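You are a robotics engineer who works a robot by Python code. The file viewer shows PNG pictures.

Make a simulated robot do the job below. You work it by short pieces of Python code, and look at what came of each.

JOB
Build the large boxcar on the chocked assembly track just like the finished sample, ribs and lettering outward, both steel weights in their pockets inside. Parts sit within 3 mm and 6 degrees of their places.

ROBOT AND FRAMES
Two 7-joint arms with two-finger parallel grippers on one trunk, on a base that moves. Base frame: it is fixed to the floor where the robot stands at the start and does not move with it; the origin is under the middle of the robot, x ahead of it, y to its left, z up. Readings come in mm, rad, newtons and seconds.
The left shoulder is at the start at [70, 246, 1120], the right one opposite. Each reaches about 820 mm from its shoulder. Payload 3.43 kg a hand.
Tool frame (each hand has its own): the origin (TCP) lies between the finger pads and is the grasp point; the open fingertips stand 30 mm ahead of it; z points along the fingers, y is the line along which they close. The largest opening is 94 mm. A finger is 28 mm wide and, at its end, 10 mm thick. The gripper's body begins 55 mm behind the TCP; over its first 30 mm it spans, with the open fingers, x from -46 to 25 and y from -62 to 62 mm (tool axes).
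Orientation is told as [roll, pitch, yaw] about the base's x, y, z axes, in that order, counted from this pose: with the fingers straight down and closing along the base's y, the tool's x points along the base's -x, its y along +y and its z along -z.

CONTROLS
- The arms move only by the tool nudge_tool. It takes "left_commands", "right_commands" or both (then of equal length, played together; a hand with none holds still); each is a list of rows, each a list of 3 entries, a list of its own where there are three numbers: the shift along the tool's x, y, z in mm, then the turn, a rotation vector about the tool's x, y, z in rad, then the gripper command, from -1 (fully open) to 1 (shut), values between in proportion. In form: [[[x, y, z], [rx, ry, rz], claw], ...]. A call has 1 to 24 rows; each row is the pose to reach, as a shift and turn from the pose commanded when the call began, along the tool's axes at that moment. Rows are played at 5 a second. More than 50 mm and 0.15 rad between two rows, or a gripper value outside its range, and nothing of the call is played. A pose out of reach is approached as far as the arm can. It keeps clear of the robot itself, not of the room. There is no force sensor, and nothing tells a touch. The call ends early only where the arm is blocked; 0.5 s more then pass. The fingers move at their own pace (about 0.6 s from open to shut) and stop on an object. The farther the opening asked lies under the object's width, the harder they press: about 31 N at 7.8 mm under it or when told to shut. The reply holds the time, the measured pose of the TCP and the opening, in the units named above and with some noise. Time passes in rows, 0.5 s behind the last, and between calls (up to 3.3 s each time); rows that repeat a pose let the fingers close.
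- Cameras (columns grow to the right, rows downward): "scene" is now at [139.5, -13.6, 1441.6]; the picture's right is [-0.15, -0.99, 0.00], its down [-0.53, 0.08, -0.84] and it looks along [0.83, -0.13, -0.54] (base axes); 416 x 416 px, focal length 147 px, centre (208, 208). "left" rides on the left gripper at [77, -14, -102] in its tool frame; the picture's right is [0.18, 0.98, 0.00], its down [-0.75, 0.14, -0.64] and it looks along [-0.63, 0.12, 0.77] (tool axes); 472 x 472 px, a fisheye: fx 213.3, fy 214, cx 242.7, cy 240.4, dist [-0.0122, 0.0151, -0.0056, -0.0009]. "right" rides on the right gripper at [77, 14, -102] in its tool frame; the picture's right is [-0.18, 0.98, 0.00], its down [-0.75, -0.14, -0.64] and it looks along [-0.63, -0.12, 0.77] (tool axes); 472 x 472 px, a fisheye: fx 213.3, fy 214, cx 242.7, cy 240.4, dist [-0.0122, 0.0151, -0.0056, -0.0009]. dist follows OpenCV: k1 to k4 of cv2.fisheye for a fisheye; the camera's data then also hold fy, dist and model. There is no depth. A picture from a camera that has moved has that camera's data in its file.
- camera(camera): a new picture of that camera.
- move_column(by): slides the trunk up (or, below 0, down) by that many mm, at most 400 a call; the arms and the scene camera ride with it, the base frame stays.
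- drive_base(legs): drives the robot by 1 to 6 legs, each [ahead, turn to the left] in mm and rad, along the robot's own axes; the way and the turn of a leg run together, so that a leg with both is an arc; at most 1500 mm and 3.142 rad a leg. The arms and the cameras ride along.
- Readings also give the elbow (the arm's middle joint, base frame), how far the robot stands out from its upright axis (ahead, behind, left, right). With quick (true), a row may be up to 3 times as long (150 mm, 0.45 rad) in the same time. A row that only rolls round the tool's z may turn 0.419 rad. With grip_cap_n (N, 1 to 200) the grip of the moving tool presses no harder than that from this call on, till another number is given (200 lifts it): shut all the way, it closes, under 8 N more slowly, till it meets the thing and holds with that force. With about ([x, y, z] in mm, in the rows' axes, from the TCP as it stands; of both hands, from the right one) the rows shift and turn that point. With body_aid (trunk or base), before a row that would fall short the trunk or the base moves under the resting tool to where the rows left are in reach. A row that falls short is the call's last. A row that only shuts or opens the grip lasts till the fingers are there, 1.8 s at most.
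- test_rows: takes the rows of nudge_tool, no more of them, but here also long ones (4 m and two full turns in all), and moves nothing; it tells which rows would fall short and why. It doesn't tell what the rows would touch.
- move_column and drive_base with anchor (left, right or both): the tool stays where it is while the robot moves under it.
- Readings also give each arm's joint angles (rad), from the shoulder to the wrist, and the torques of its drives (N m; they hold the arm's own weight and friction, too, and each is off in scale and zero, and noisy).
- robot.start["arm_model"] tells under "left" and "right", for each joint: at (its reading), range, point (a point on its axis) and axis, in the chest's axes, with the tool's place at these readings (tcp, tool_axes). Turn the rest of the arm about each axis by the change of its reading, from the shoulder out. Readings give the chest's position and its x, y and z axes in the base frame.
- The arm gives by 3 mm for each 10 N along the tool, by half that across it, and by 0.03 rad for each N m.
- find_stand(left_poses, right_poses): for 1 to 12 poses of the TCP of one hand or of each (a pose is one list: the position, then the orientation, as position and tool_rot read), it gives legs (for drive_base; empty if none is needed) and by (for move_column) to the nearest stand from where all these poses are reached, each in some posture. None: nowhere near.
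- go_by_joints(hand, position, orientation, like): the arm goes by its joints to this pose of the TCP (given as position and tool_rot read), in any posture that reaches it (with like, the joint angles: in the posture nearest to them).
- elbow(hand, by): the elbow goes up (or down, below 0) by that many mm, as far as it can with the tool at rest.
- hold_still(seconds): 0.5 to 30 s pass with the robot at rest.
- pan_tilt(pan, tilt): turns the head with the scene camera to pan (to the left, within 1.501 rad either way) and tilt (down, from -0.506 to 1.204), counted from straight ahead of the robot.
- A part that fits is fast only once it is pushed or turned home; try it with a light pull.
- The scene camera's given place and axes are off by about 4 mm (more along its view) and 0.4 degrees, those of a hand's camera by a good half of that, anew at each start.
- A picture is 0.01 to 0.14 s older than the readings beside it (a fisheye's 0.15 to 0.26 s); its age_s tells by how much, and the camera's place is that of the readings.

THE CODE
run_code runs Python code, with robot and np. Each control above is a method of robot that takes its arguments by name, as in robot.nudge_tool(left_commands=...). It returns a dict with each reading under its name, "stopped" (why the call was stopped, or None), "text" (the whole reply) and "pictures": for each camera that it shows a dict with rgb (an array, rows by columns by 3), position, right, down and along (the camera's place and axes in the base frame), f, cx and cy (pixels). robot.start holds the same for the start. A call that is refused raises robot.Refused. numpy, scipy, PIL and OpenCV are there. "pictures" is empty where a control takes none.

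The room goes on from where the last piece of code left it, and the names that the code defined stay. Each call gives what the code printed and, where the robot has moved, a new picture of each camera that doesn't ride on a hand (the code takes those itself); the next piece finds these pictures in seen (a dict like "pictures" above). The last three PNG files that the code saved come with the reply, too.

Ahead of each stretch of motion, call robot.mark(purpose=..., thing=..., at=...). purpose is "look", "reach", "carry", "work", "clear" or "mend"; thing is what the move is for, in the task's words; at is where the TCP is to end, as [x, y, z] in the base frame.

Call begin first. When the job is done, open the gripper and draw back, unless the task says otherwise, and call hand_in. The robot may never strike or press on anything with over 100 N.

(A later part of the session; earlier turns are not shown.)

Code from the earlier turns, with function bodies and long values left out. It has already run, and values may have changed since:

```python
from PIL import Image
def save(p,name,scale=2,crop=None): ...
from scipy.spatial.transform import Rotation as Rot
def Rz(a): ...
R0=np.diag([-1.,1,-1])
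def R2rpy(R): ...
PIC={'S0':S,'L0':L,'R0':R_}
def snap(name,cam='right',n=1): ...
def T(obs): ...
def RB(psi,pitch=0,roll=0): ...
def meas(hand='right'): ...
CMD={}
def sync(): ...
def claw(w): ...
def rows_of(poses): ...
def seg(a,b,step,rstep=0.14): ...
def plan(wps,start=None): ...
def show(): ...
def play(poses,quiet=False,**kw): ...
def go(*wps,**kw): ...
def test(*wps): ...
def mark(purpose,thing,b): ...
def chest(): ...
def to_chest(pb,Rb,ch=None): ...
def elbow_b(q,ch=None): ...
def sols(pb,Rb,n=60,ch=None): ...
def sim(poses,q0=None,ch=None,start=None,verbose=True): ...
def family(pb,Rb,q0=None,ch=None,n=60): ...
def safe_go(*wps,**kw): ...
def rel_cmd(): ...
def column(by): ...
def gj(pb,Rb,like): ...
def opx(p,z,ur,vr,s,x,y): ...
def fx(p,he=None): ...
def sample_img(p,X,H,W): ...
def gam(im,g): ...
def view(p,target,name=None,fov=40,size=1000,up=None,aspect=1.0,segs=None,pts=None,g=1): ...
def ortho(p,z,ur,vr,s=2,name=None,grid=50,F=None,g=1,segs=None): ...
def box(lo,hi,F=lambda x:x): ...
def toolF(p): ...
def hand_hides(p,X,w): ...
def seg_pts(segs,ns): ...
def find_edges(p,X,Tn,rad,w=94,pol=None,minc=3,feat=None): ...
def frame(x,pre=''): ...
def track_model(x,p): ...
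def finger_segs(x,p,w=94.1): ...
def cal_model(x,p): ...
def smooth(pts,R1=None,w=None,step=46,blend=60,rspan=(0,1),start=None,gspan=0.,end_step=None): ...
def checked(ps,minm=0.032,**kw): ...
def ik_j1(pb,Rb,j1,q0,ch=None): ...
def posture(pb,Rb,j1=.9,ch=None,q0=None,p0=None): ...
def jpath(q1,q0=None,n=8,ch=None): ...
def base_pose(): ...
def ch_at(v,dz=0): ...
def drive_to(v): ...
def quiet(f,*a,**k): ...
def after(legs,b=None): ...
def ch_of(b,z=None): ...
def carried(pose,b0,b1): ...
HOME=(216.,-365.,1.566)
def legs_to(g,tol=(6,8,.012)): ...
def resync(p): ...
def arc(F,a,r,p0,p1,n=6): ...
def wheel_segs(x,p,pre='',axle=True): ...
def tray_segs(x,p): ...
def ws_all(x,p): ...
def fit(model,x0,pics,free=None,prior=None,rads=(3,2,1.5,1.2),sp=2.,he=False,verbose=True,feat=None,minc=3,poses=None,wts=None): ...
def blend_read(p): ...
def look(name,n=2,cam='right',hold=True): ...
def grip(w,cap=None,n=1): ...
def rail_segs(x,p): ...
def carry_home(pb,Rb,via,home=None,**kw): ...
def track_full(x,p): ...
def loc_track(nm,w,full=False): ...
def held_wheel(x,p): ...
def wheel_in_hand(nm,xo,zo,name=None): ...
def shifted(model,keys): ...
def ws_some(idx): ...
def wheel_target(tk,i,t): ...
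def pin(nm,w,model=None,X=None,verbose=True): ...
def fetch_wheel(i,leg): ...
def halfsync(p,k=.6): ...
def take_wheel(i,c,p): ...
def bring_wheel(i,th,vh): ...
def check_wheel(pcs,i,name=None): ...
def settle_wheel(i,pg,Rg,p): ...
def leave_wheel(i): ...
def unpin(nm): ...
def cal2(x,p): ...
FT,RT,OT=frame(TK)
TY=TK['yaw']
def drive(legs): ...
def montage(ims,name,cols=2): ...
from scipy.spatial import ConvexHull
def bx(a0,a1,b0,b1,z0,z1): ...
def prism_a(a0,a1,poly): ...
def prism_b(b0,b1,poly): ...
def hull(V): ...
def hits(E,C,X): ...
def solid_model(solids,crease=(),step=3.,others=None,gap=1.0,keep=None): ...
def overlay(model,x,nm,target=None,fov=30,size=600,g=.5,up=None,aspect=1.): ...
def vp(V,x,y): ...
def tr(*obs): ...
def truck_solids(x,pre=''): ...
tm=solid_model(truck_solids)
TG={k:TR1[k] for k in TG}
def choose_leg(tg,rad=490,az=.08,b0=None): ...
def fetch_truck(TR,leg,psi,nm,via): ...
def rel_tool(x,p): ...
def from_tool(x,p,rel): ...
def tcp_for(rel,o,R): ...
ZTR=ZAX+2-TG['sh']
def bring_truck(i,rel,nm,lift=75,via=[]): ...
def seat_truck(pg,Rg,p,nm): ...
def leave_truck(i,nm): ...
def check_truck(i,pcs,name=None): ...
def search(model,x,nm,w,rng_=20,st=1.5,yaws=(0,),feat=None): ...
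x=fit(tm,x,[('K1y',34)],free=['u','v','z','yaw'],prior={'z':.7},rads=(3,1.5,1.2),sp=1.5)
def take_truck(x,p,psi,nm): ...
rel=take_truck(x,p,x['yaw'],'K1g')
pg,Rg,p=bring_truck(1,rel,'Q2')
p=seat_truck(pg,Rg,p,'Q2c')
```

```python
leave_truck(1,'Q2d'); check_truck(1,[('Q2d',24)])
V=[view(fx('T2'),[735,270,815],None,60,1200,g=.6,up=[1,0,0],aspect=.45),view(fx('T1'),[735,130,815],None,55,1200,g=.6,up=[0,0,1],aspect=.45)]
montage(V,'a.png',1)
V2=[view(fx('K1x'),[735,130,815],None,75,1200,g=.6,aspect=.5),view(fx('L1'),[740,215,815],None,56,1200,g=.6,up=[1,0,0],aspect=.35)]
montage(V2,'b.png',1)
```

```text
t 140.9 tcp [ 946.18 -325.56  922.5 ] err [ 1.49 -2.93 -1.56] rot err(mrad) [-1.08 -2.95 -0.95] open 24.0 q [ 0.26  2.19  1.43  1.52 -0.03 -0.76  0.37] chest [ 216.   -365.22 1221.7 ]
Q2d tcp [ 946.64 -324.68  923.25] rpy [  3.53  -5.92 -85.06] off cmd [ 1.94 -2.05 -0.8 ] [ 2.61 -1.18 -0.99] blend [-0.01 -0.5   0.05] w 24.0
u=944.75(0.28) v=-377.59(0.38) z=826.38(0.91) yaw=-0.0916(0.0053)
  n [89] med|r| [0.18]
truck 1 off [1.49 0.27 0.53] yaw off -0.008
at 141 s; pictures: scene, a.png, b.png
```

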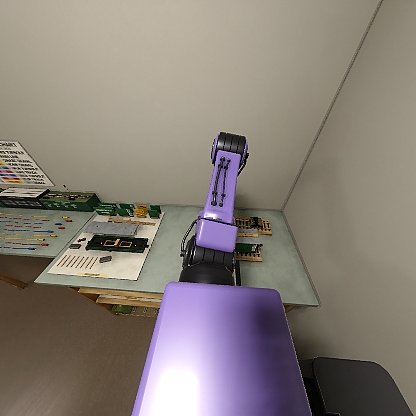

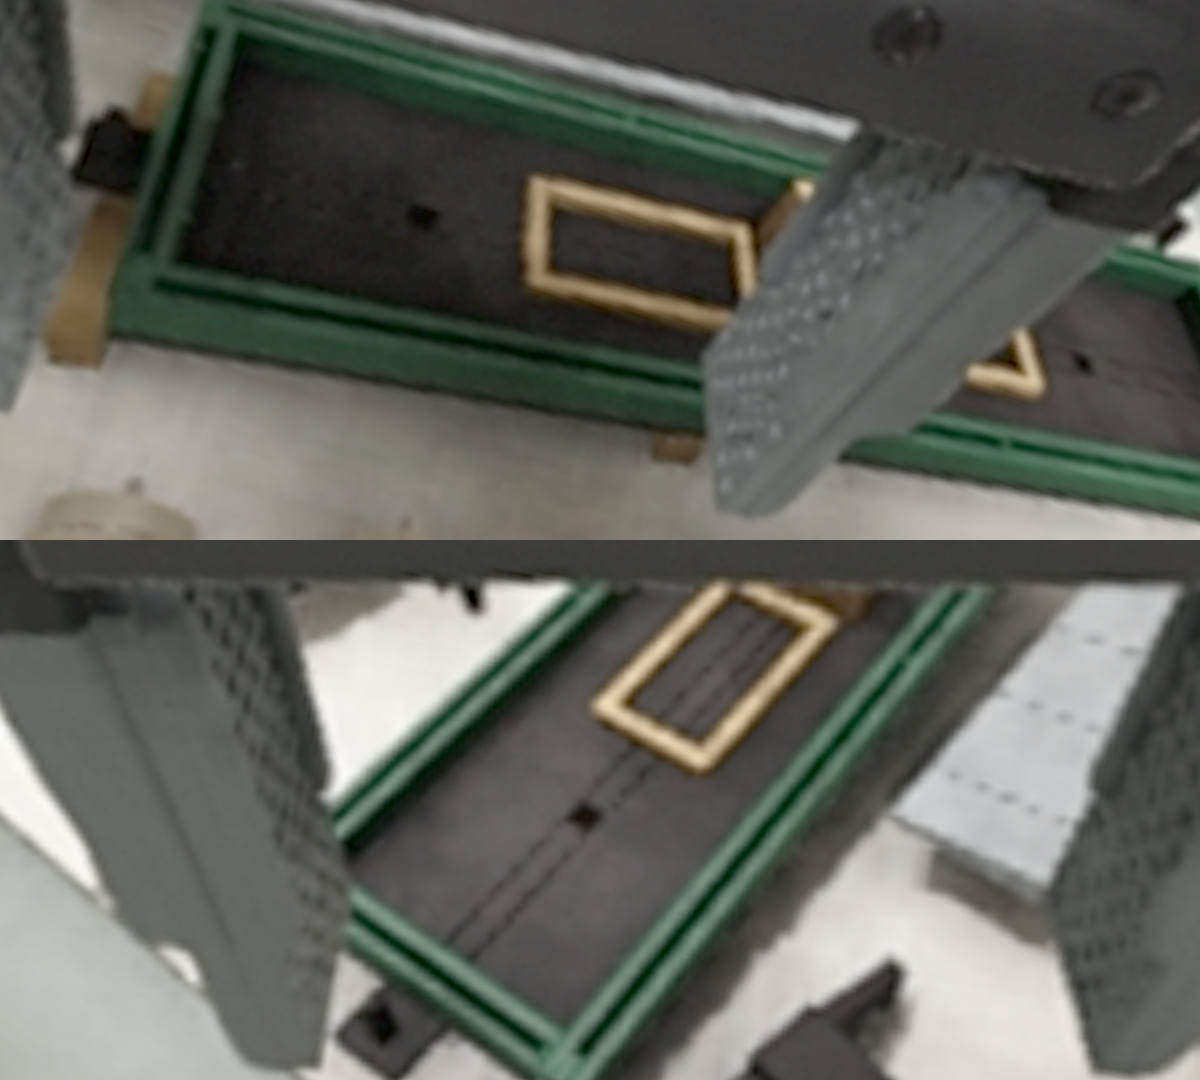

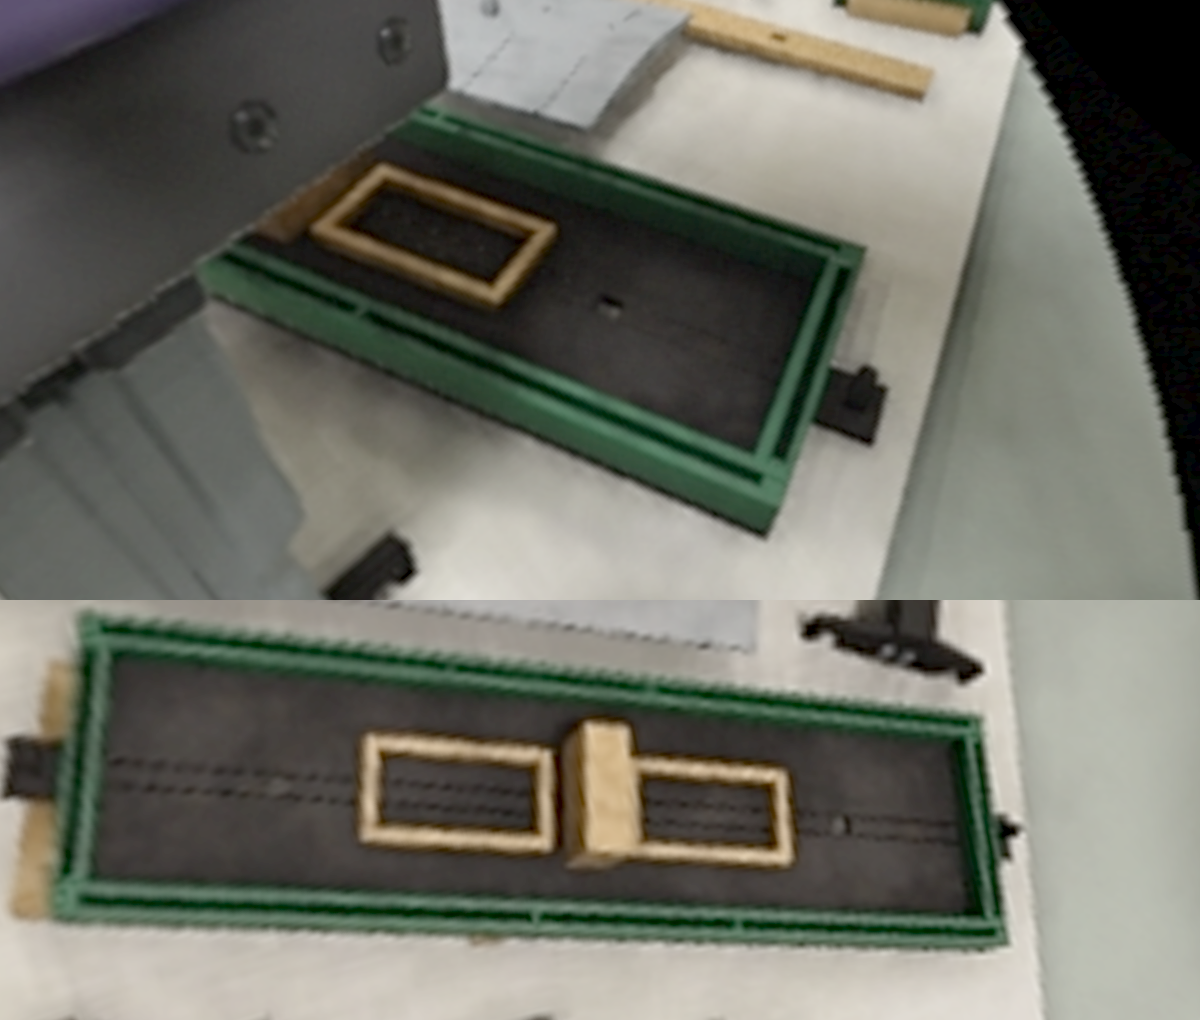

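```python
vT2,vT1=V; vK,vL=V2
print('holes'); tr(vp(vK,610,305),vp(vT1,585,278),vp(vT2,1082,362),vp(vL,842,225)); tr(vp(vT2,422,215),vp(vL,278,188))
print('corners'); tr(vp(vK,866,248),vp(vL,982,118)); tr(vp(vK,782,497),vp(vL,1008,343)); tr(vp(vT2,120,268),vp(vL,55,315))
print('pocket'); tr(vp(vK,557,228),vp(vT1,703,230),vp(vL,790,170)); tr(vp(vK,497,303),vp(vT1,592,167),vp(vT2,1043,393),vp(vL,795,265))
tr(vp(vK,312,230),vp(vT1,722,40)); tr(vp(vT2,530,177),vp(vL,362,133)); tr(vp(vT2,527,288),vp(vL,360,238))
vR3=view(fx('R3'),[735,220,825],None,25,600,g=.6); vR1=view(fx('R1'),[735,220,825],None,20,600,g=.6)
montage([vR3,vR1],'a.png')
```

```text
holes
[736.66 126.87 815.09] [[-1.7, 0.7], [-2.3, -0.3], [0.3, 0.4], [0.0, -2.6]]
[737.8  315.92 819.06] [[0.3, 0.0], [-0.2, -0.1]]
corners
[784.5   70.83 818.21] [[-1.4, 0.1], [0.6, -0.5]]
[700.6   68.73 817.17] [[-2.8, 0.1], [0.9, -0.9]]
[692.8  369.26 841.28] [[-0.7, 0.1], [0.5, 0.2]]
pocket
[752.14 150.08 822.21] [[-2.5, 1.0], [-2.3, -0.3], [0.5, -2.8]]
[719.3  149.68 821.64] [[-2.2, 0.5], [-1.7, -0.4], [0.2, 0.9], [0.7, -2.8]]
[715.34 205.67 824.55] [[-0.2, -1.1], [-0.3, 0.8]]
[757.05 291.41 819.54] [[1.1, 0.1], [-0.7, -0.5]]
[724.31 290.01 816.88] [[1.2, 0.1], [-0.7, -0.5]]
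at 141 s; pictures: a.png
```

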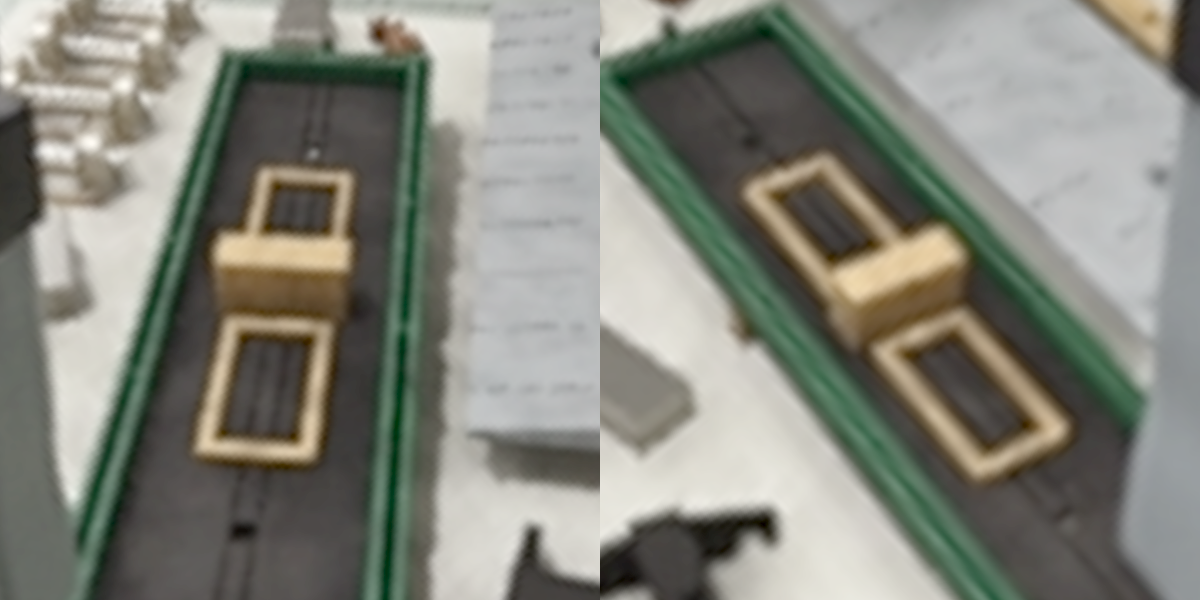

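```python
def floor_solids(x,pre=''):
    F,R,o=frame(x,pre); Lh,Wh,rh,rw,dt=[x[k] for k in('Lh','Wh','rh','rw','dt')]; out=[(bx(-Wh,Wh,-Lh,Lh,-dt,0),None)]
    for s in(-1,1):
        out.append((bx(*sorted((s*Wh,s*(Wh-rw))),-Lh,Lh,-dt,rh),'g')); out.append((bx(-Wh,Wh,*sorted((s*Lh,s*(Lh-x['re']))),-dt,rh),'g'))
        p0,p1,pw,pt,ph=[x[k] for k in('p0','p1','pw','pt','ph')]
        for k in(-1,1): out.append((bx(*sorted((k*pw,k*(pw-pt))),*sorted((s*p0,s*p1)),0,ph),'w'))
        out.append((bx(-pw,pw,*sorted((s*p0,s*(p0+pt))),0,ph),'w')); out.append((bx(-pw,pw,*sorted((s*p1,s*(p1-pt))),0,ph),'w'))
        out.append((bx(-x['cw'],x['cw'],*sorted((s*Lh,s*x['cl'])),-dt,x['cz']),'k'))
    out.append((bx(-x['ba'],x['ba'],-x['bb'],x['bb'],0,x['bh']),'b'))
    return [(F(V),c) for V,c in out]
fm=solid_model(floor_solids,crease=('b',),step=5.)
FG=dict(Lh=151.,Wh=42.5,rh=10.,rw=9.,re=9.,dt=4.,p0=13.,p1=71.,pw=16.5,pt=3.5,ph=5.,ba=20.,bb=7.5,bh=25.,cw=8.,cl=167.,cz=-1.)
FL=dict(FG,u=735.,v=221.,z=816.5,yaw=-.015,rx=.03,ry=0.)
def ov_floor(x,names,name):
    ims=[]
    for n in names:
        q=fx(n); ims.append(overlay(fm,x,n,fov=min(100,np.degrees(2*np.arctan(175/np.linalg.norm(q['position']-[x['u'],x['v'],x['z']])))),size=1200,up=[1,0,.3],aspect=.4,g=.6))
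    montage(ims,name,1)
ov_floor(FL,['T2','T1','R3'],'a.png')
```

```text
at 141 s; pictures: a.png
```

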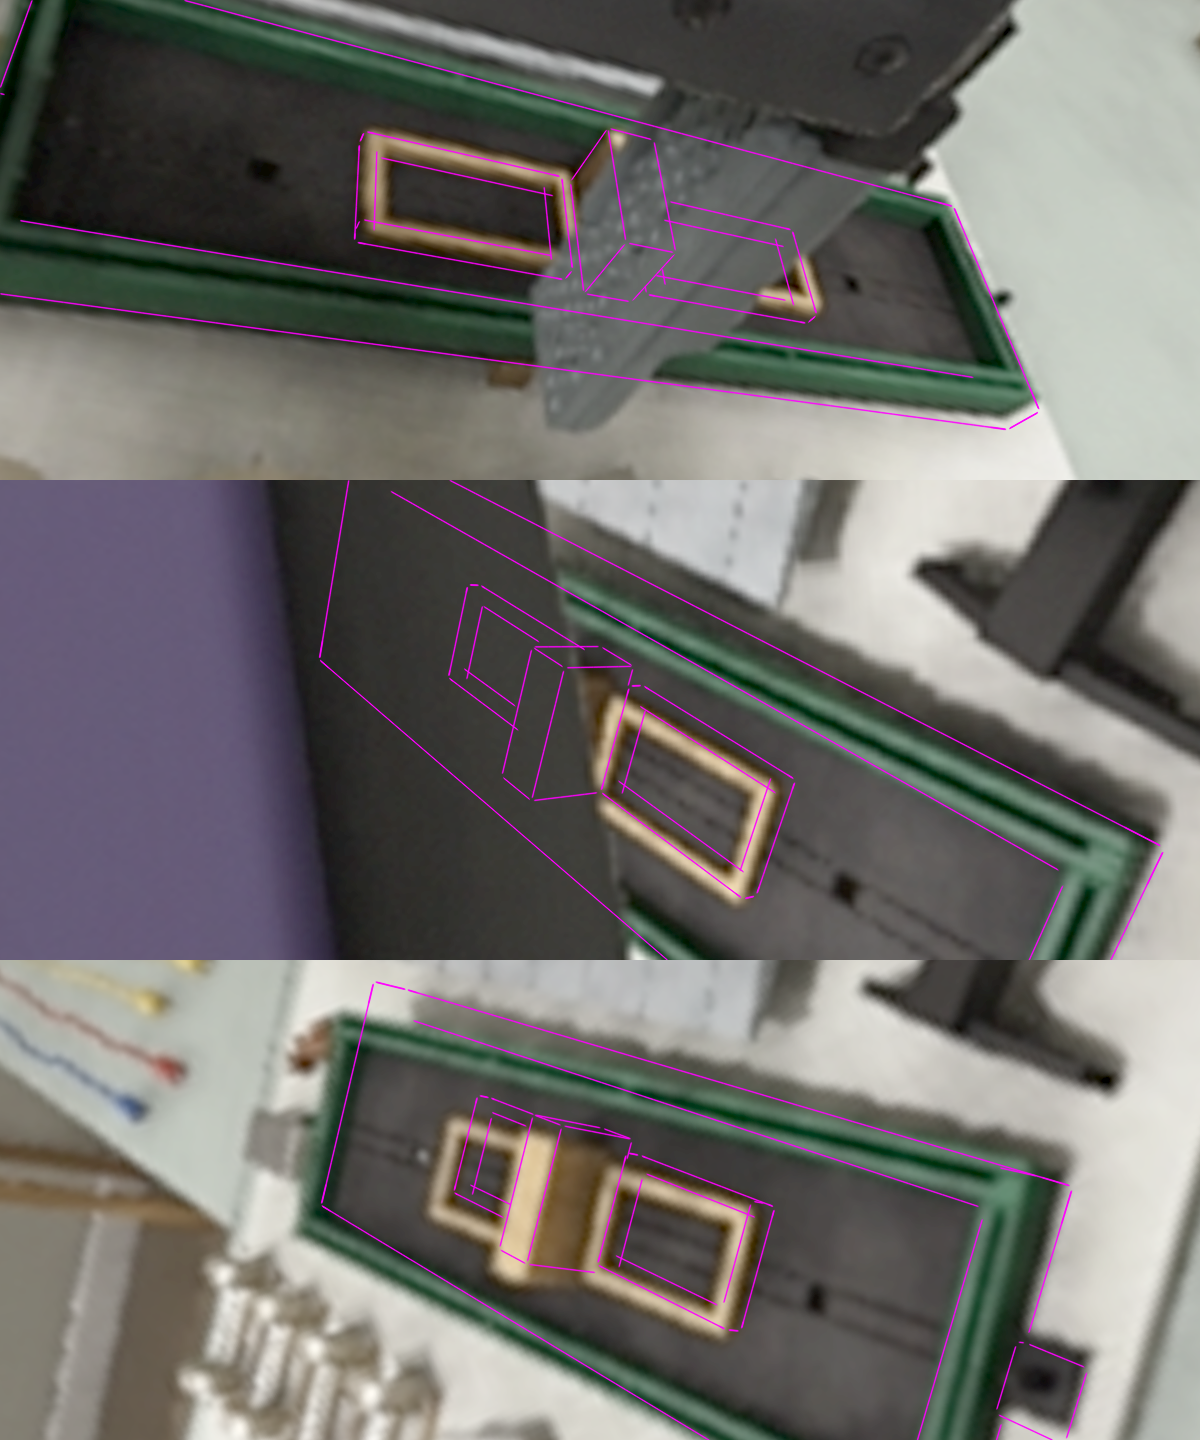

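```python
print('holes'); h1=tr(vp(vK,610,305),vp(vT1,585,278),vp(vT2,1082,362),vp(vR3,242,528),vp(vR1,466,518)); h2=tr(vp(vT2,422,215),vp(vR3,314,153),vp(vR1,148,139))
print('pocket'); tr(vp(vK,557,228),vp(vT1,703,230),vp(vR3,318,461),vp(vR1,472,428)); tr(vp(vK,497,303),vp(vT1,592,167),vp(vT2,1043,393),vp(vR3,194,455),vp(vR1,378,482))
tr(vp(vT2,530,177),vp(vR3,353,171),vp(vR1,228,152)); tr(vp(vT2,527,288),vp(vR3,257,168),vp(vR1,140,188))
print('block'); tr(vp(vR3,352,238),vp(vR1,340,224),vp(vT2,795,182)); tr(vp(vR3,213,268),vp(vR1,252,308))
```

```text
holes
[734.13 126.54 815.61] [[-0.1, 0.0], [-0.4, 0.5], [-0.9, -0.6], [-0.5, -0.8], [0.2, -0.1]]
[728.98 315.43 827.26] [[-1.0, -1.2], [-1.0, -0.0], [0.0, -0.3]]
pocket
[750.02 149.21 822.13] [[-1.4, -0.1], [-0.4, -0.2], [-0.2, 0.1], [0.3, -0.8]]
[717.15 148.85 820.91] [[-0.5, -1.3], [-0.0, -0.6], [-0.8, -0.6], [-0.9, -0.3], [0.9, -0.1]]
[745.86 291.61 831.67] [[-0.9, 0.5], [-0.5, -0.8], [0.7, -0.7]]
[712.1  290.62 831.24] [[-1.5, -0.5], [-0.8, -0.8], [0.7, -0.4]]
block
[751.79 227.51 843.84] [[-0.4, -0.9], [0.6, -0.6], [-0.7, 0.5]]
[710.56 207.03 843.55] [[-0.1, 0.1], [-0.1, -0.1]]
at 141 s; pictures: none, as the robot has not moved
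```

```python
FL=dict(FG,u=731.5,v=221.,z=821.5,yaw=.027,rx=.065,ry=0.); FL['bh']=22.; FL['ba']=20.5
fp=[('T2',94),('T1',94),('R3',94),('K1x',0),('K1',32),('R1',94),('K2',32),('T3',24)]
pose6=['u','v','z','yaw','rx','ry']
FL=fit(fm,FL,fp,free=pose6,rads=(3,2),sp=2.5)
FL=fit(fm,FL,fp,free=pose6+list(FG),prior={k:2. for k in FG},rads=(2,1.5,1.2),sp=2.5,poses=(.6,.0015))
ov_floor(FL,['T2','K1x','R3'],'a.png')
```

```text
u=732.00(0.06) v=220.93(0.07) z=821.57(0.10) yaw=0.0222(0.0007) rx=0.0659(0.0010) ry=-0.0052(0.0022)
  n [290, 198, 494, 226, 200, 559, 209, 115] med|r| [0.56, 0.87, 0.92, 0.33, 0.73, 0.54, 1.05, 0.52]
u=731.83(0.31) v=220.35(0.34) z=825.50(0.44) yaw=0.0265(0.0010) rx=0.0631(0.0016) ry=-0.0013(0.0032) Lh=151.02(0.28) Wh=42.50(0.13) rh=6.57(0.24) rw=8.90(0.20) re=8.34(0.33) dt=8.39(0.29) p0=12.81(0.35) p1=70.54(0.23) pw=15.95(0.09) pt=3.45(0.13) ph=1.10(0.26) ba=19.86(0.20) bb=7.94(0.28) bh=17.80(0.40) cw=8.65(0.22) cl=166.82(0.33) cz=-5.12(0.48)
  n [228, 156, 416, 208, 173, 430, 179, 67] med|r| [0.13, 0.11, 0.18, 0.12, 0.15, 0.29, 0.09, 0.08]
[[-0.61 -0.65 -0.11 -0.99  0.48 -0.62]
 [ 0.16  0.36 -0.13  0.07 -0.27 -0.8 ]
 [ 0.49 -0.18  0.1   0.12 -0.37 -3.63]
 [ 0.43 -0.56  0.28 -0.68 -0.43  0.03]
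 [ 1.   -0.48 -0.07 -0.9  -0.56  0.04]
 [-0.68  0.28  0.31  1.86  0.84  1.32]
 [-0.65  1.26 -0.22  1.6   0.45  1.  ]
 [-0.15 -0.03 -0.14  0.14  0.27 -0.25]]
at 141 s; pictures: a.png
```

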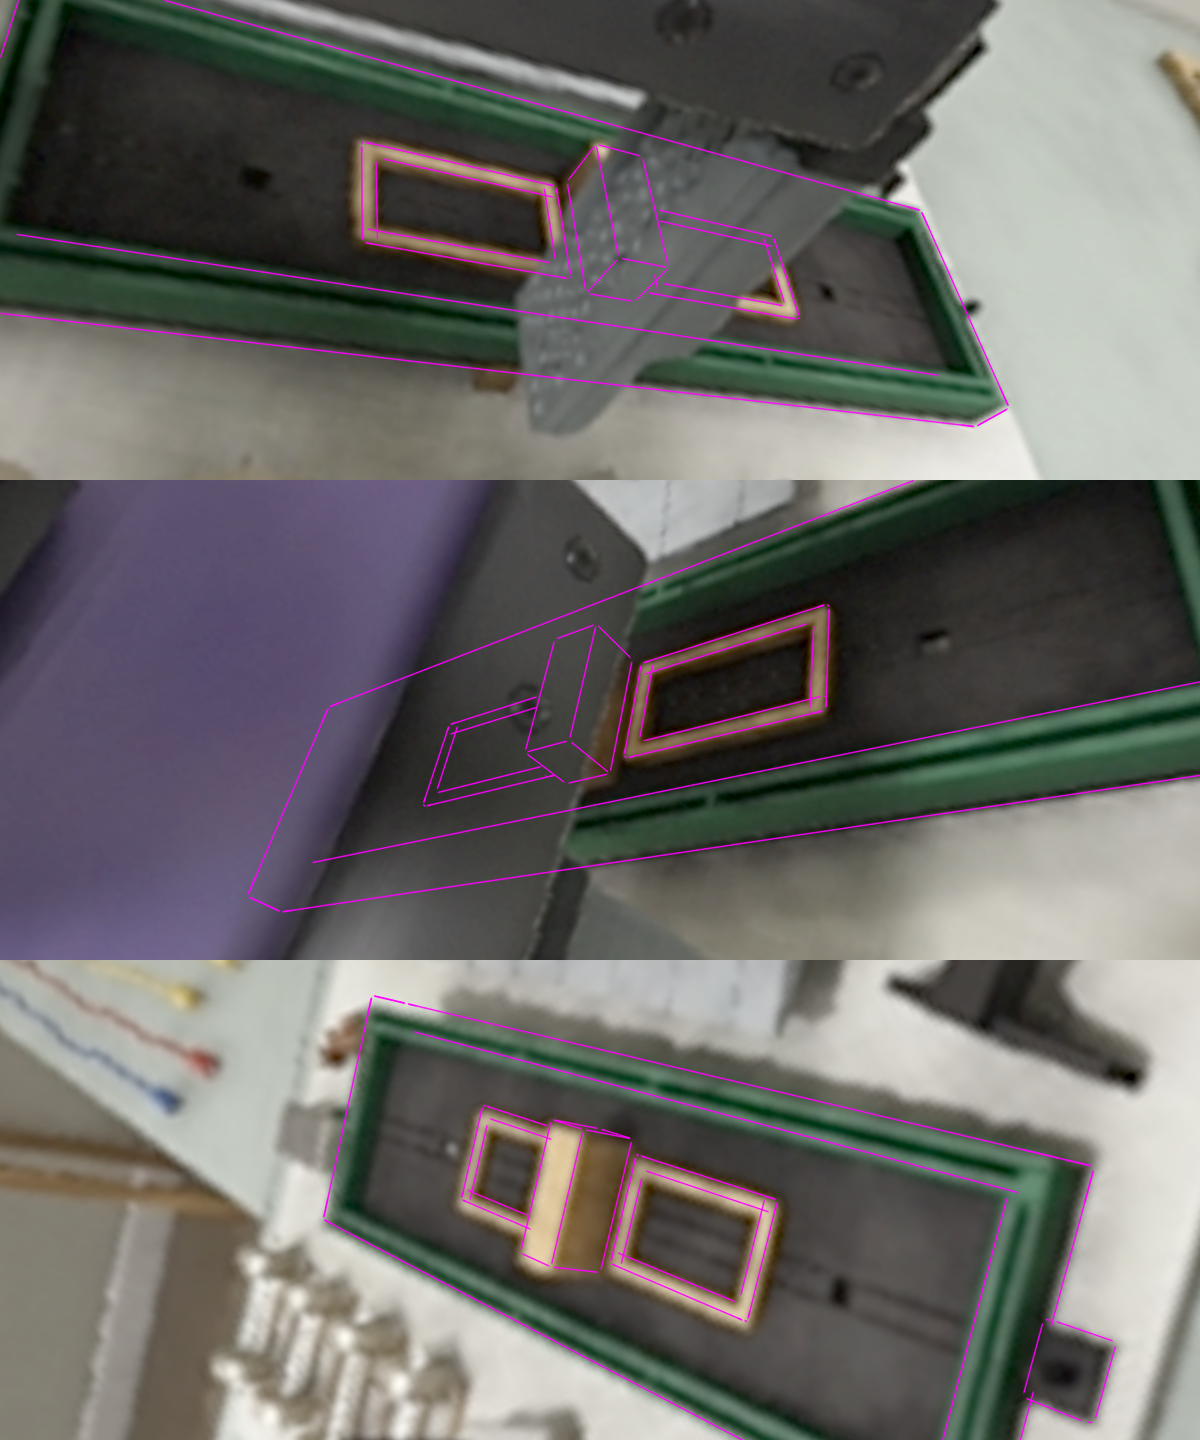

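```python
OCC=[]
_fe=find_edges
def find_edges(p,X,Tn,rad,w=94,pol=None,minc=3,feat=None):
    e,n,ok,b=_fe(p,X,Tn,rad,w,pol,minc,feat)
    for V in OCC:
        tn,tf=hits(ConvexHull(V).equations,p['position'],X); ok&=~(tn<.995)
    return e,n,ok,b
def floor_solids(x,pre=''):
    F,R,o=frame(x,pre); Lh,Wh,rh,rw,dt=[x[k] for k in('Lh','Wh','rh','rw','dt')]; out=[(bx(-Wh,Wh,-Lh,Lh,0,dt),None)]
    for s in(-1,1):
        out.append((bx(*sorted((s*Wh,s*(Wh-rw))),-Lh,Lh,0,rh),'g')); out.append((bx(-Wh,Wh,*sorted((s*Lh,s*(Lh-x['re']))),0,rh),'g'))
        p0,p1,pw,pt,ph=[x[k] for k in('p0','p1','pw','pt','ph')]; z0=ph-.3
        for k in(-1,1): out.append((bx(*sorted((k*pw,k*(pw-pt))),*sorted((s*p0,s*p1)),z0,ph),'w'))
        out.append((bx(-pw,pw,*sorted((s*p0,s*(p0+pt))),z0,ph),'w')); out.append((bx(-pw,pw,*sorted((s*p1,s*(p1-pt))),z0,ph),'w'))
        out.append((bx(-x['cw'],x['cw'],*sorted((s*Lh,s*x['cl'])),0,x['cz']),'k'))
    out.append((bx(-x['ba'],x['ba'],-x['bb'],x['bb'],dt,x['bh']),'b'))
    return [(F(V),c) for V,c in out]
fm=solid_model(floor_solids,crease=('b',),step=5.)
FG=dict(Lh=151.,Wh=42.5,rh=15.,rw=8.9,re=8.5,dt=4.5,p0=12.8,p1=70.5,pw=16.,pt=3.5,ph=9.2,ba=20.,bb=8.,bh=26.2,cw=8.6,cl=166.8,cz=3.3)
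FL=dict(FG,u=731.83,v=220.35+8.39*.063,z=817.13,yaw=.0265,rx=.063,ry=0.)
FL=fit(fm,FL,fp,free=pose6+[k for k in FG if k!='dt'],prior={k:1. for k in FG},rads=(1.5,1.2),sp=2.5,poses=(.6,.0015)); FG={k:FL[k] for k in FG}
F,R,o=frame(FL); g=F([0,0,42.]); Rg=R@R0; print(g)
mark('reach','floor',g)
drive([choose_leg(g)])
checked(smooth([F([0,0,42+38])],Rg,w=34,end_step=15))
p=look('F1'); x=search(fm,FL,'F1',34,9); x=fit(fm,x,[('F1',34)],free=pose6,prior={'z':1,'rx':.005,'ry':.005},rads=(2,1.5,1.2),sp=2.5)
Image.fromarray(overlay(fm,x,'F1',fov=100,size=1300,up=[1,0,0],aspect=.55,g=.6)['rgb']).save('a.png')
```

```text
u=731.75(0.31) v=221.13(0.33) z=817.09(0.44) yaw=0.0270(0.0010) rx=0.0635(0.0015) ry=0.0001(0.0031) Lh=151.00(0.25) Wh=42.60(0.13) rh=14.78(0.27) rw=9.07(0.18) re=8.33(0.25) p0=12.72(0.34) p1=70.92(0.20) pw=16.12(0.07) pt=3.76(0.09) ph=9.25(0.22) ba=19.79(0.23) bb=7.87(0.28) bh=25.93(0.37) cw=8.73(0.22) cl=166.87(0.31) cz=2.98(0.47)
  n [264, 184, 457, 236, 198, 471, 181, 70] med|r| [0.12, 0.1, 0.17, 0.11, 0.12, 0.27, 0.18, 0.07]
[[-0.67 -0.46 -0.15 -0.69  0.47 -0.41]
 [ 0.17  0.52 -0.17  0.26 -0.33 -0.6 ]
 [ 0.44 -0.09  0.02 -0.01 -0.32 -3.57]
 [ 0.44 -0.36  0.14 -0.25 -0.25 -0.03]
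 [ 1.08 -0.27 -0.29 -0.64 -0.41 -0.01]
 [-0.73  0.32  0.3   1.93  0.98  1.46]
 [-0.57  0.31  0.39  0.31  0.5   1.11]
 [-0.16  0.03 -0.24  0.34  0.37 -0.19]]
[731.83 218.46 859.  ]
leg [70.0, 0.625] radius 492 az 0.09
base [195.465, -298.449, 2.19] planned [195.571, -298.455, 2.186] legs [[70.0, 0.625]] tcp [762.28 162.26 924.1 ]
t 145.2 tcp [734.97 217.81 895.  ] err [ 3.07  1.75 -1.93] rot err(mrad) [ 2.63 -4.06 -1.99] open 33.8 q [ 0.07  2.09  1.62  1.47  0.07 -0.67  0.88] chest [ 196.03 -298.76 1221.1 ]
F1 tcp [734.38 217.45 895.17] rpy [66.18 -1.75 26.56] off cmd [ 2.48  1.4  -1.76] [ 2.75 -1.81 -0.43] blend [0.16 0.48 0.03] w 33.8
search [1954.72    1.5     0.      0.  ]
u=732.96(0.08) v=221.41(0.08) z=817.30(0.15) yaw=0.0258(0.0008) rx=0.0627(0.0013) ry=-0.0046(0.0033)
  n [511] med|r| [0.18]
at 146 s; pictures: scene, a.png
```

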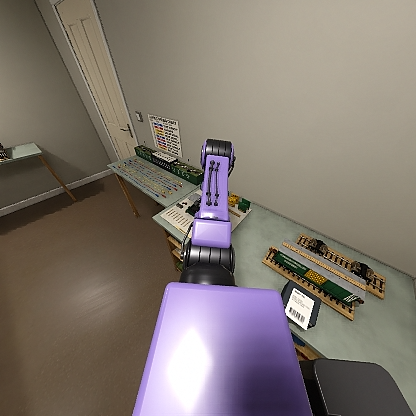

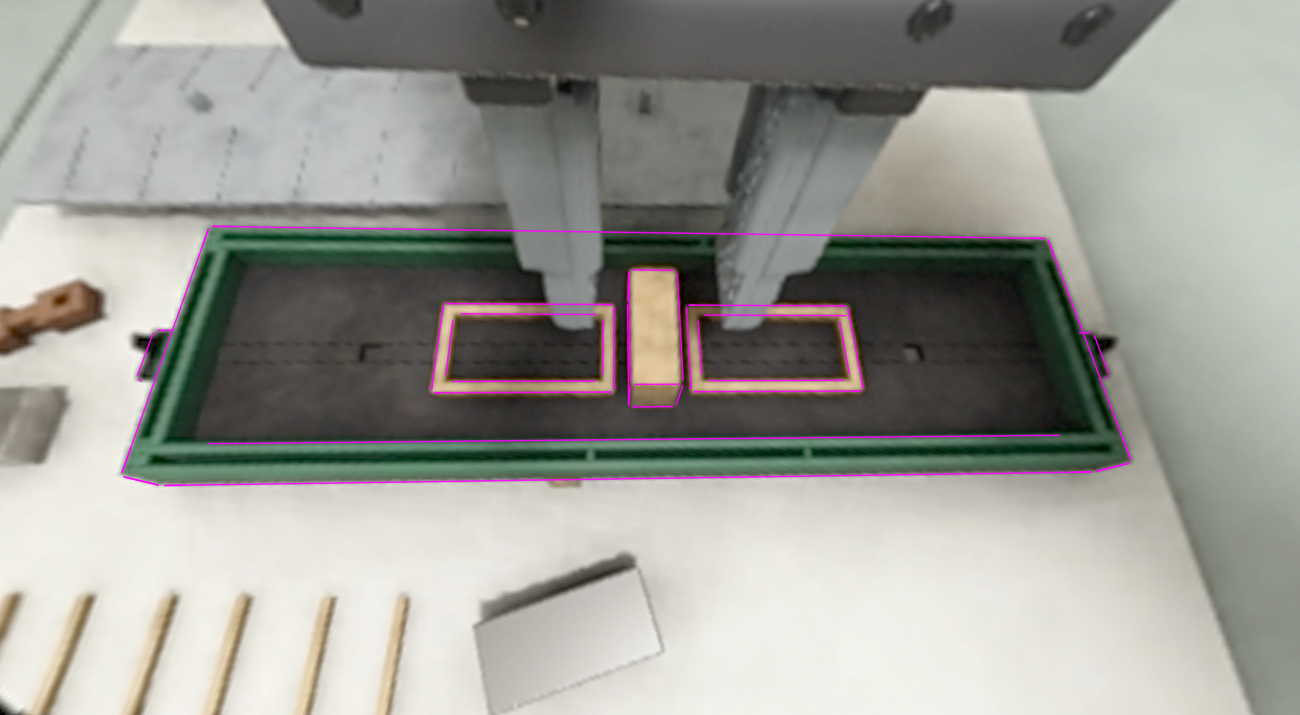

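```python
F,R,o=frame(x); g=F([0,0,42.]); Rg=Rz(x['yaw'])@Rot.from_rotvec([.063,0,0]).as_matrix()@R0
halfsync(p); checked(smooth([g],Rg,step=16,end_step=8)+[(g,Rg,1.)]*3)
p=look('F1g',hold=False); xg_=fit(fm,x,[('F1g',p['w'])],free=pose6,prior={'z':.7,'rx':.005,'ry':.005},rads=(2,1.5,1.2),sp=2.5)
rel=rel_tool(xg_,p); print('in tool',rel[0],Rot.from_matrix(rel[1]@R0.T).as_rotvec()*1000)
Fg=frame(xg_)[0]
montage([ortho(fx('F1'),4.5,(-15,15),(-175,-70),11,None,5,F=F,g=.45),ortho(fx('F1'),4.5,(-15,15),(70,175),11,None,5,F=F,g=.45),
         ortho(fx('F1'),14.8,(-48,-28),(-157,-52),11,None,5,F=F,g=.5),ortho(fx('F1'),14.8,(-48,-28),(-52,53),11,None,5,F=F,g=.5),ortho(fx('F1'),14.8,(-48,-28),(53,158),11,None,5,F=F,g=.5)],'a.png',1)
```

```text
t 147.6 tcp [732.91 217.96 858.6 ] err [ 0.07 -0.82 -0.61] rot err(mrad) [ 1.05 -1.97  1.16] open 13.5 q [ 0.07  1.98  1.61  1.41  0.04 -0.63  0.87] chest [ 195.94 -298.87 1221.1 ]
F1g tcp [733.04 217.95 859.28] rpy [63.15 -1.74 25.92] off cmd [ 0.21 -0.82  0.06] [ 0.19 -1.73  0.09] blend [-0.13  0.   -0.08] w 13.5
u=732.22(0.08) v=220.16(0.12) z=817.15(0.12) yaw=0.0256(0.0008) rx=0.0606(0.0013) ry=-0.0081(0.0028)
  n [409] med|r| [0.19]
in tool [ 0.84 -0.44 42.18] [ 2.57 -6.42  0.18]
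at 148 s; pictures: scene, a.png
```

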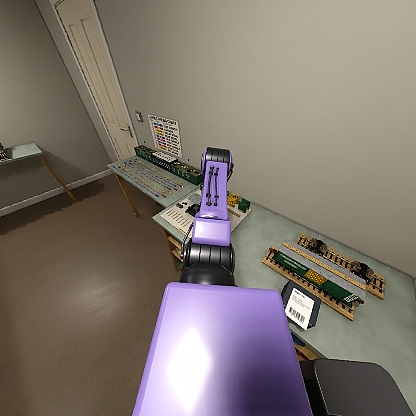

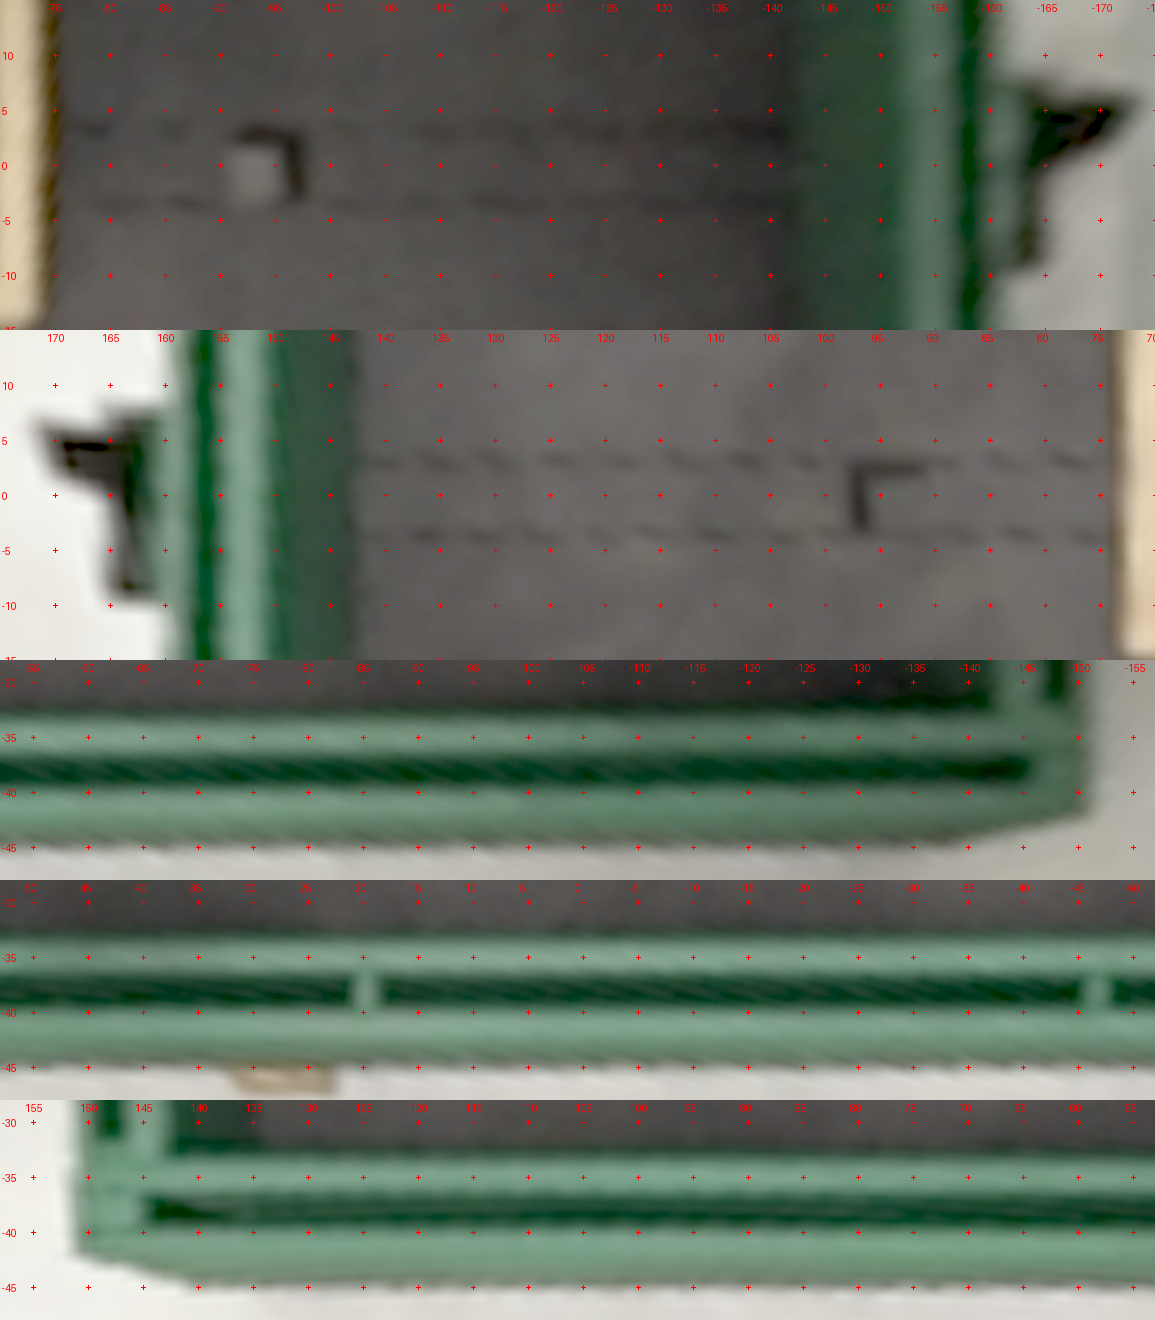

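```python
ZFL=ZTR+TG['hb']; print(ZFL)
pg,Rg=tcp_for(rel,FT([.7,0,ZFL]),Rz(TY)); mark('carry','floor',pg)
c=carried((pg+[-3,8,42],Rg,0),HOME,base_pose()); print(c[0],R2rpy(c[1]))
p0=CMD['p'].copy()
checked(smooth([p0+[0,0,70],c[0]],c[1],step=30,rspan=(.1,1),blend=40))
p=look('F2'); x=fit(fm,from_tool(FG,p,rel),[('F2',14)],free=pose6,prior={'z':.7,'rx':.01,'ry':.01},rads=(3,1.5,1.2),sp=2.5)
r2=rel_tool(x,p); print('in tool',r2[0],Rot.from_matrix(r2[1]@R0.T).as_rotvec()*1000)
save(PIC['F2'],'a.png',2)
save(snap('S5','scene',3),'b.png',8,(150,170,280,270))
```

```text
38.18062567858788
[836.81  39.95 934.63] [0.   0.01 0.54]
t 150.0 tcp [835.17  38.31 932.8 ] err [-1.64 -1.64 -1.83] rot err(mrad) [-1.47  3.29 -3.91] open 13.5 q [ 0.59  2.29  1.    1.44  0.03 -0.86  0.09] chest [ 196.71 -299.76 1220.8 ]
F2 tcp [835.68  37.93 934.7 ] rpy [  3.32  11.12 535.83] off cmd [-1.13 -2.02  0.07] [-1.77  4.42 -4.08] blend [-0.3   0.31 -1.3 ] w 13.5
u=834.76(0.09) v=37.06(0.11) z=892.58(0.13) yaw=0.5362(0.0008) rx=0.0007(0.0013) ry=0.0019(0.0033)
  n [413] med|r| [0.2]
in tool [ 0.77 -0.42 42.13] [ 2.61 -9.22 -0.44]
at 151 s; pictures: scene, a.png, b.png
```

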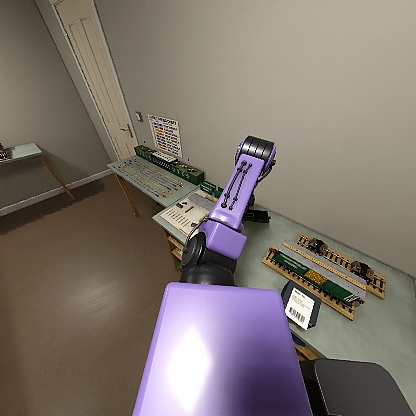

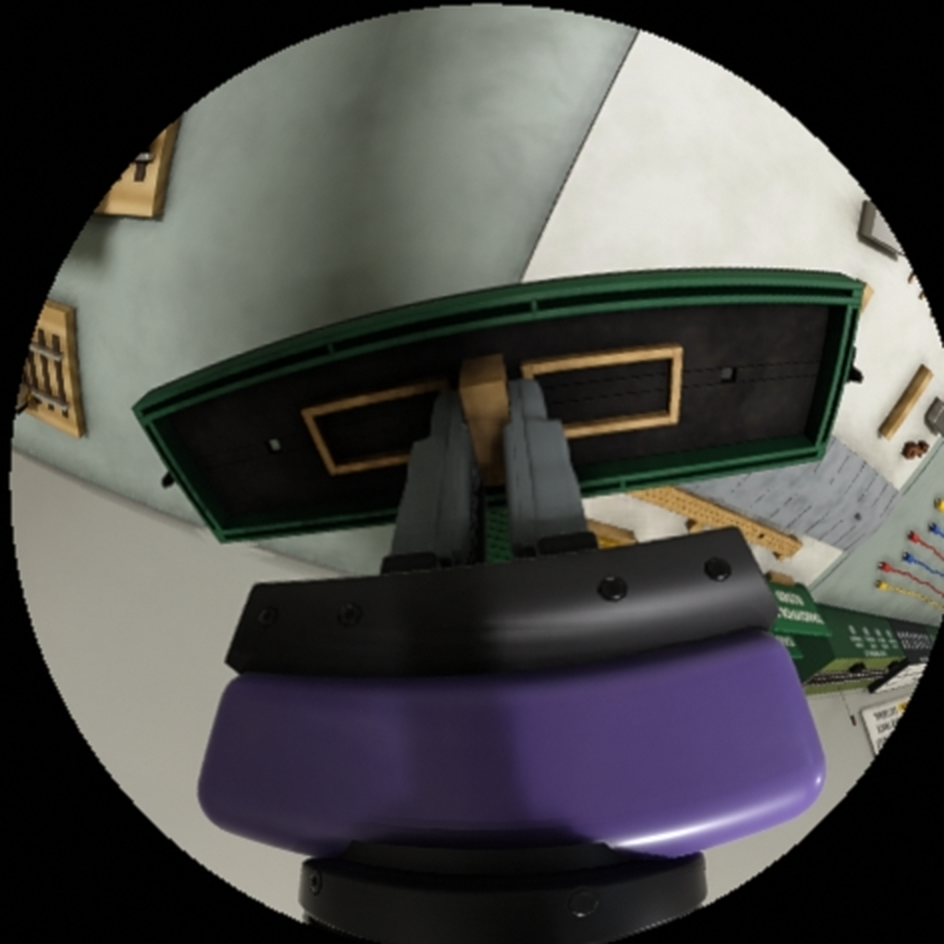

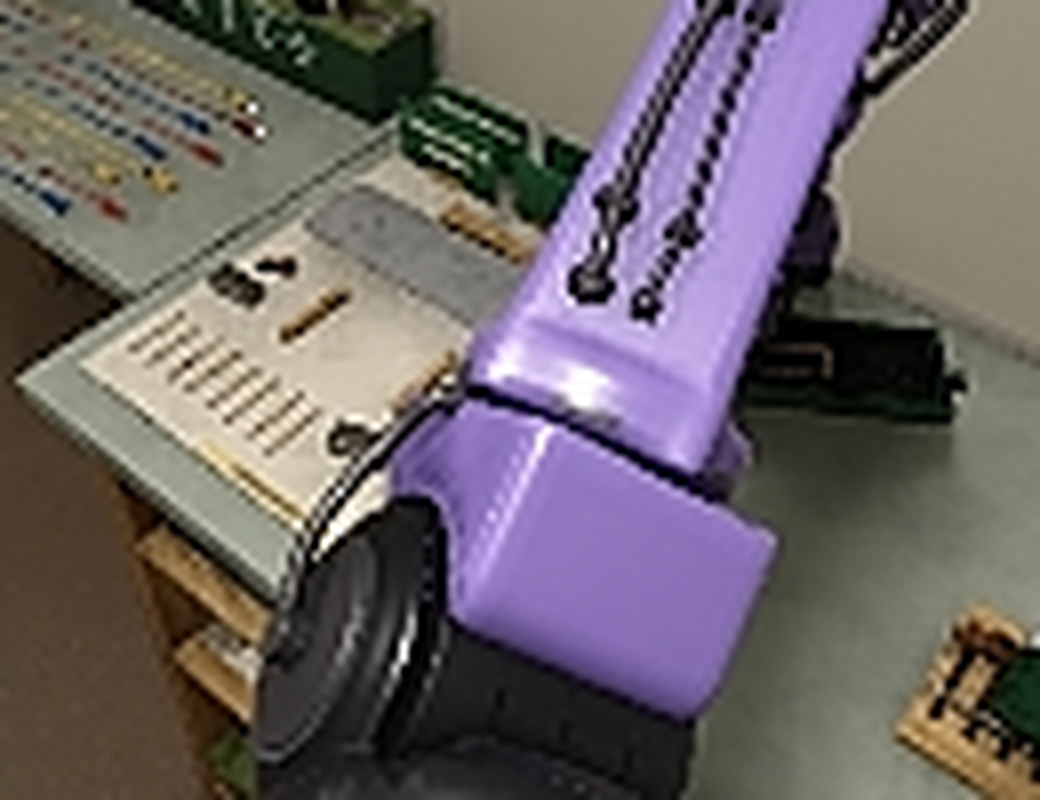

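```python
def sample_solids(x):
    F,R,o=frame(x); rw,rl,z0=x['rW'],x['rL'],x['rz']
    out=[(bx(-FG['Wh'],FG['Wh'],-FG['Lh'],FG['Lh'],0,FG['rh']),'g'),(bx(-x['wa'],x['wa'],-145,145,FG['rh'],z0),'g'),(bx(-31,31,-x['wb'],x['wb'],FG['rh'],z0),'g'),
         (prism_b(-rl,rl,[(-rw,z0),(rw,z0),(rw,z0+x['r1']),(x['kw'],z0+x['r2']),(-x['kw'],z0+x['r2']),(-rw,z0+x['r1'])]),'r'),
         (bx(-x['kw'],x['kw'],-x['kl'],x['kl'],z0+x['r2'],z0+x['r2']+x['kt']),'w')]
    return [(F(V),c) for V,c in out]
sm=solid_model(sample_solids,step=5.)
SM=dict(u=757.,v=-381.,z=850.5,yaw=-.008,wa=39.5,wb=148.5,rW=44.,rL=153.,rz=76.,r1=1.,r2=7.,kw=9.,kl=150.,kt=3.)
montage([overlay(sm,SM,n,target=t,fov=f,size=650,g=.6) for n,t,f in(('R3',[757,-240,880],50),('R5',[770,-510,880],65),('R4',[780,-480,880],50),('R1',[757,-381,880],50))],'a.png')
```

```text
at 151 s; pictures: a.png
```

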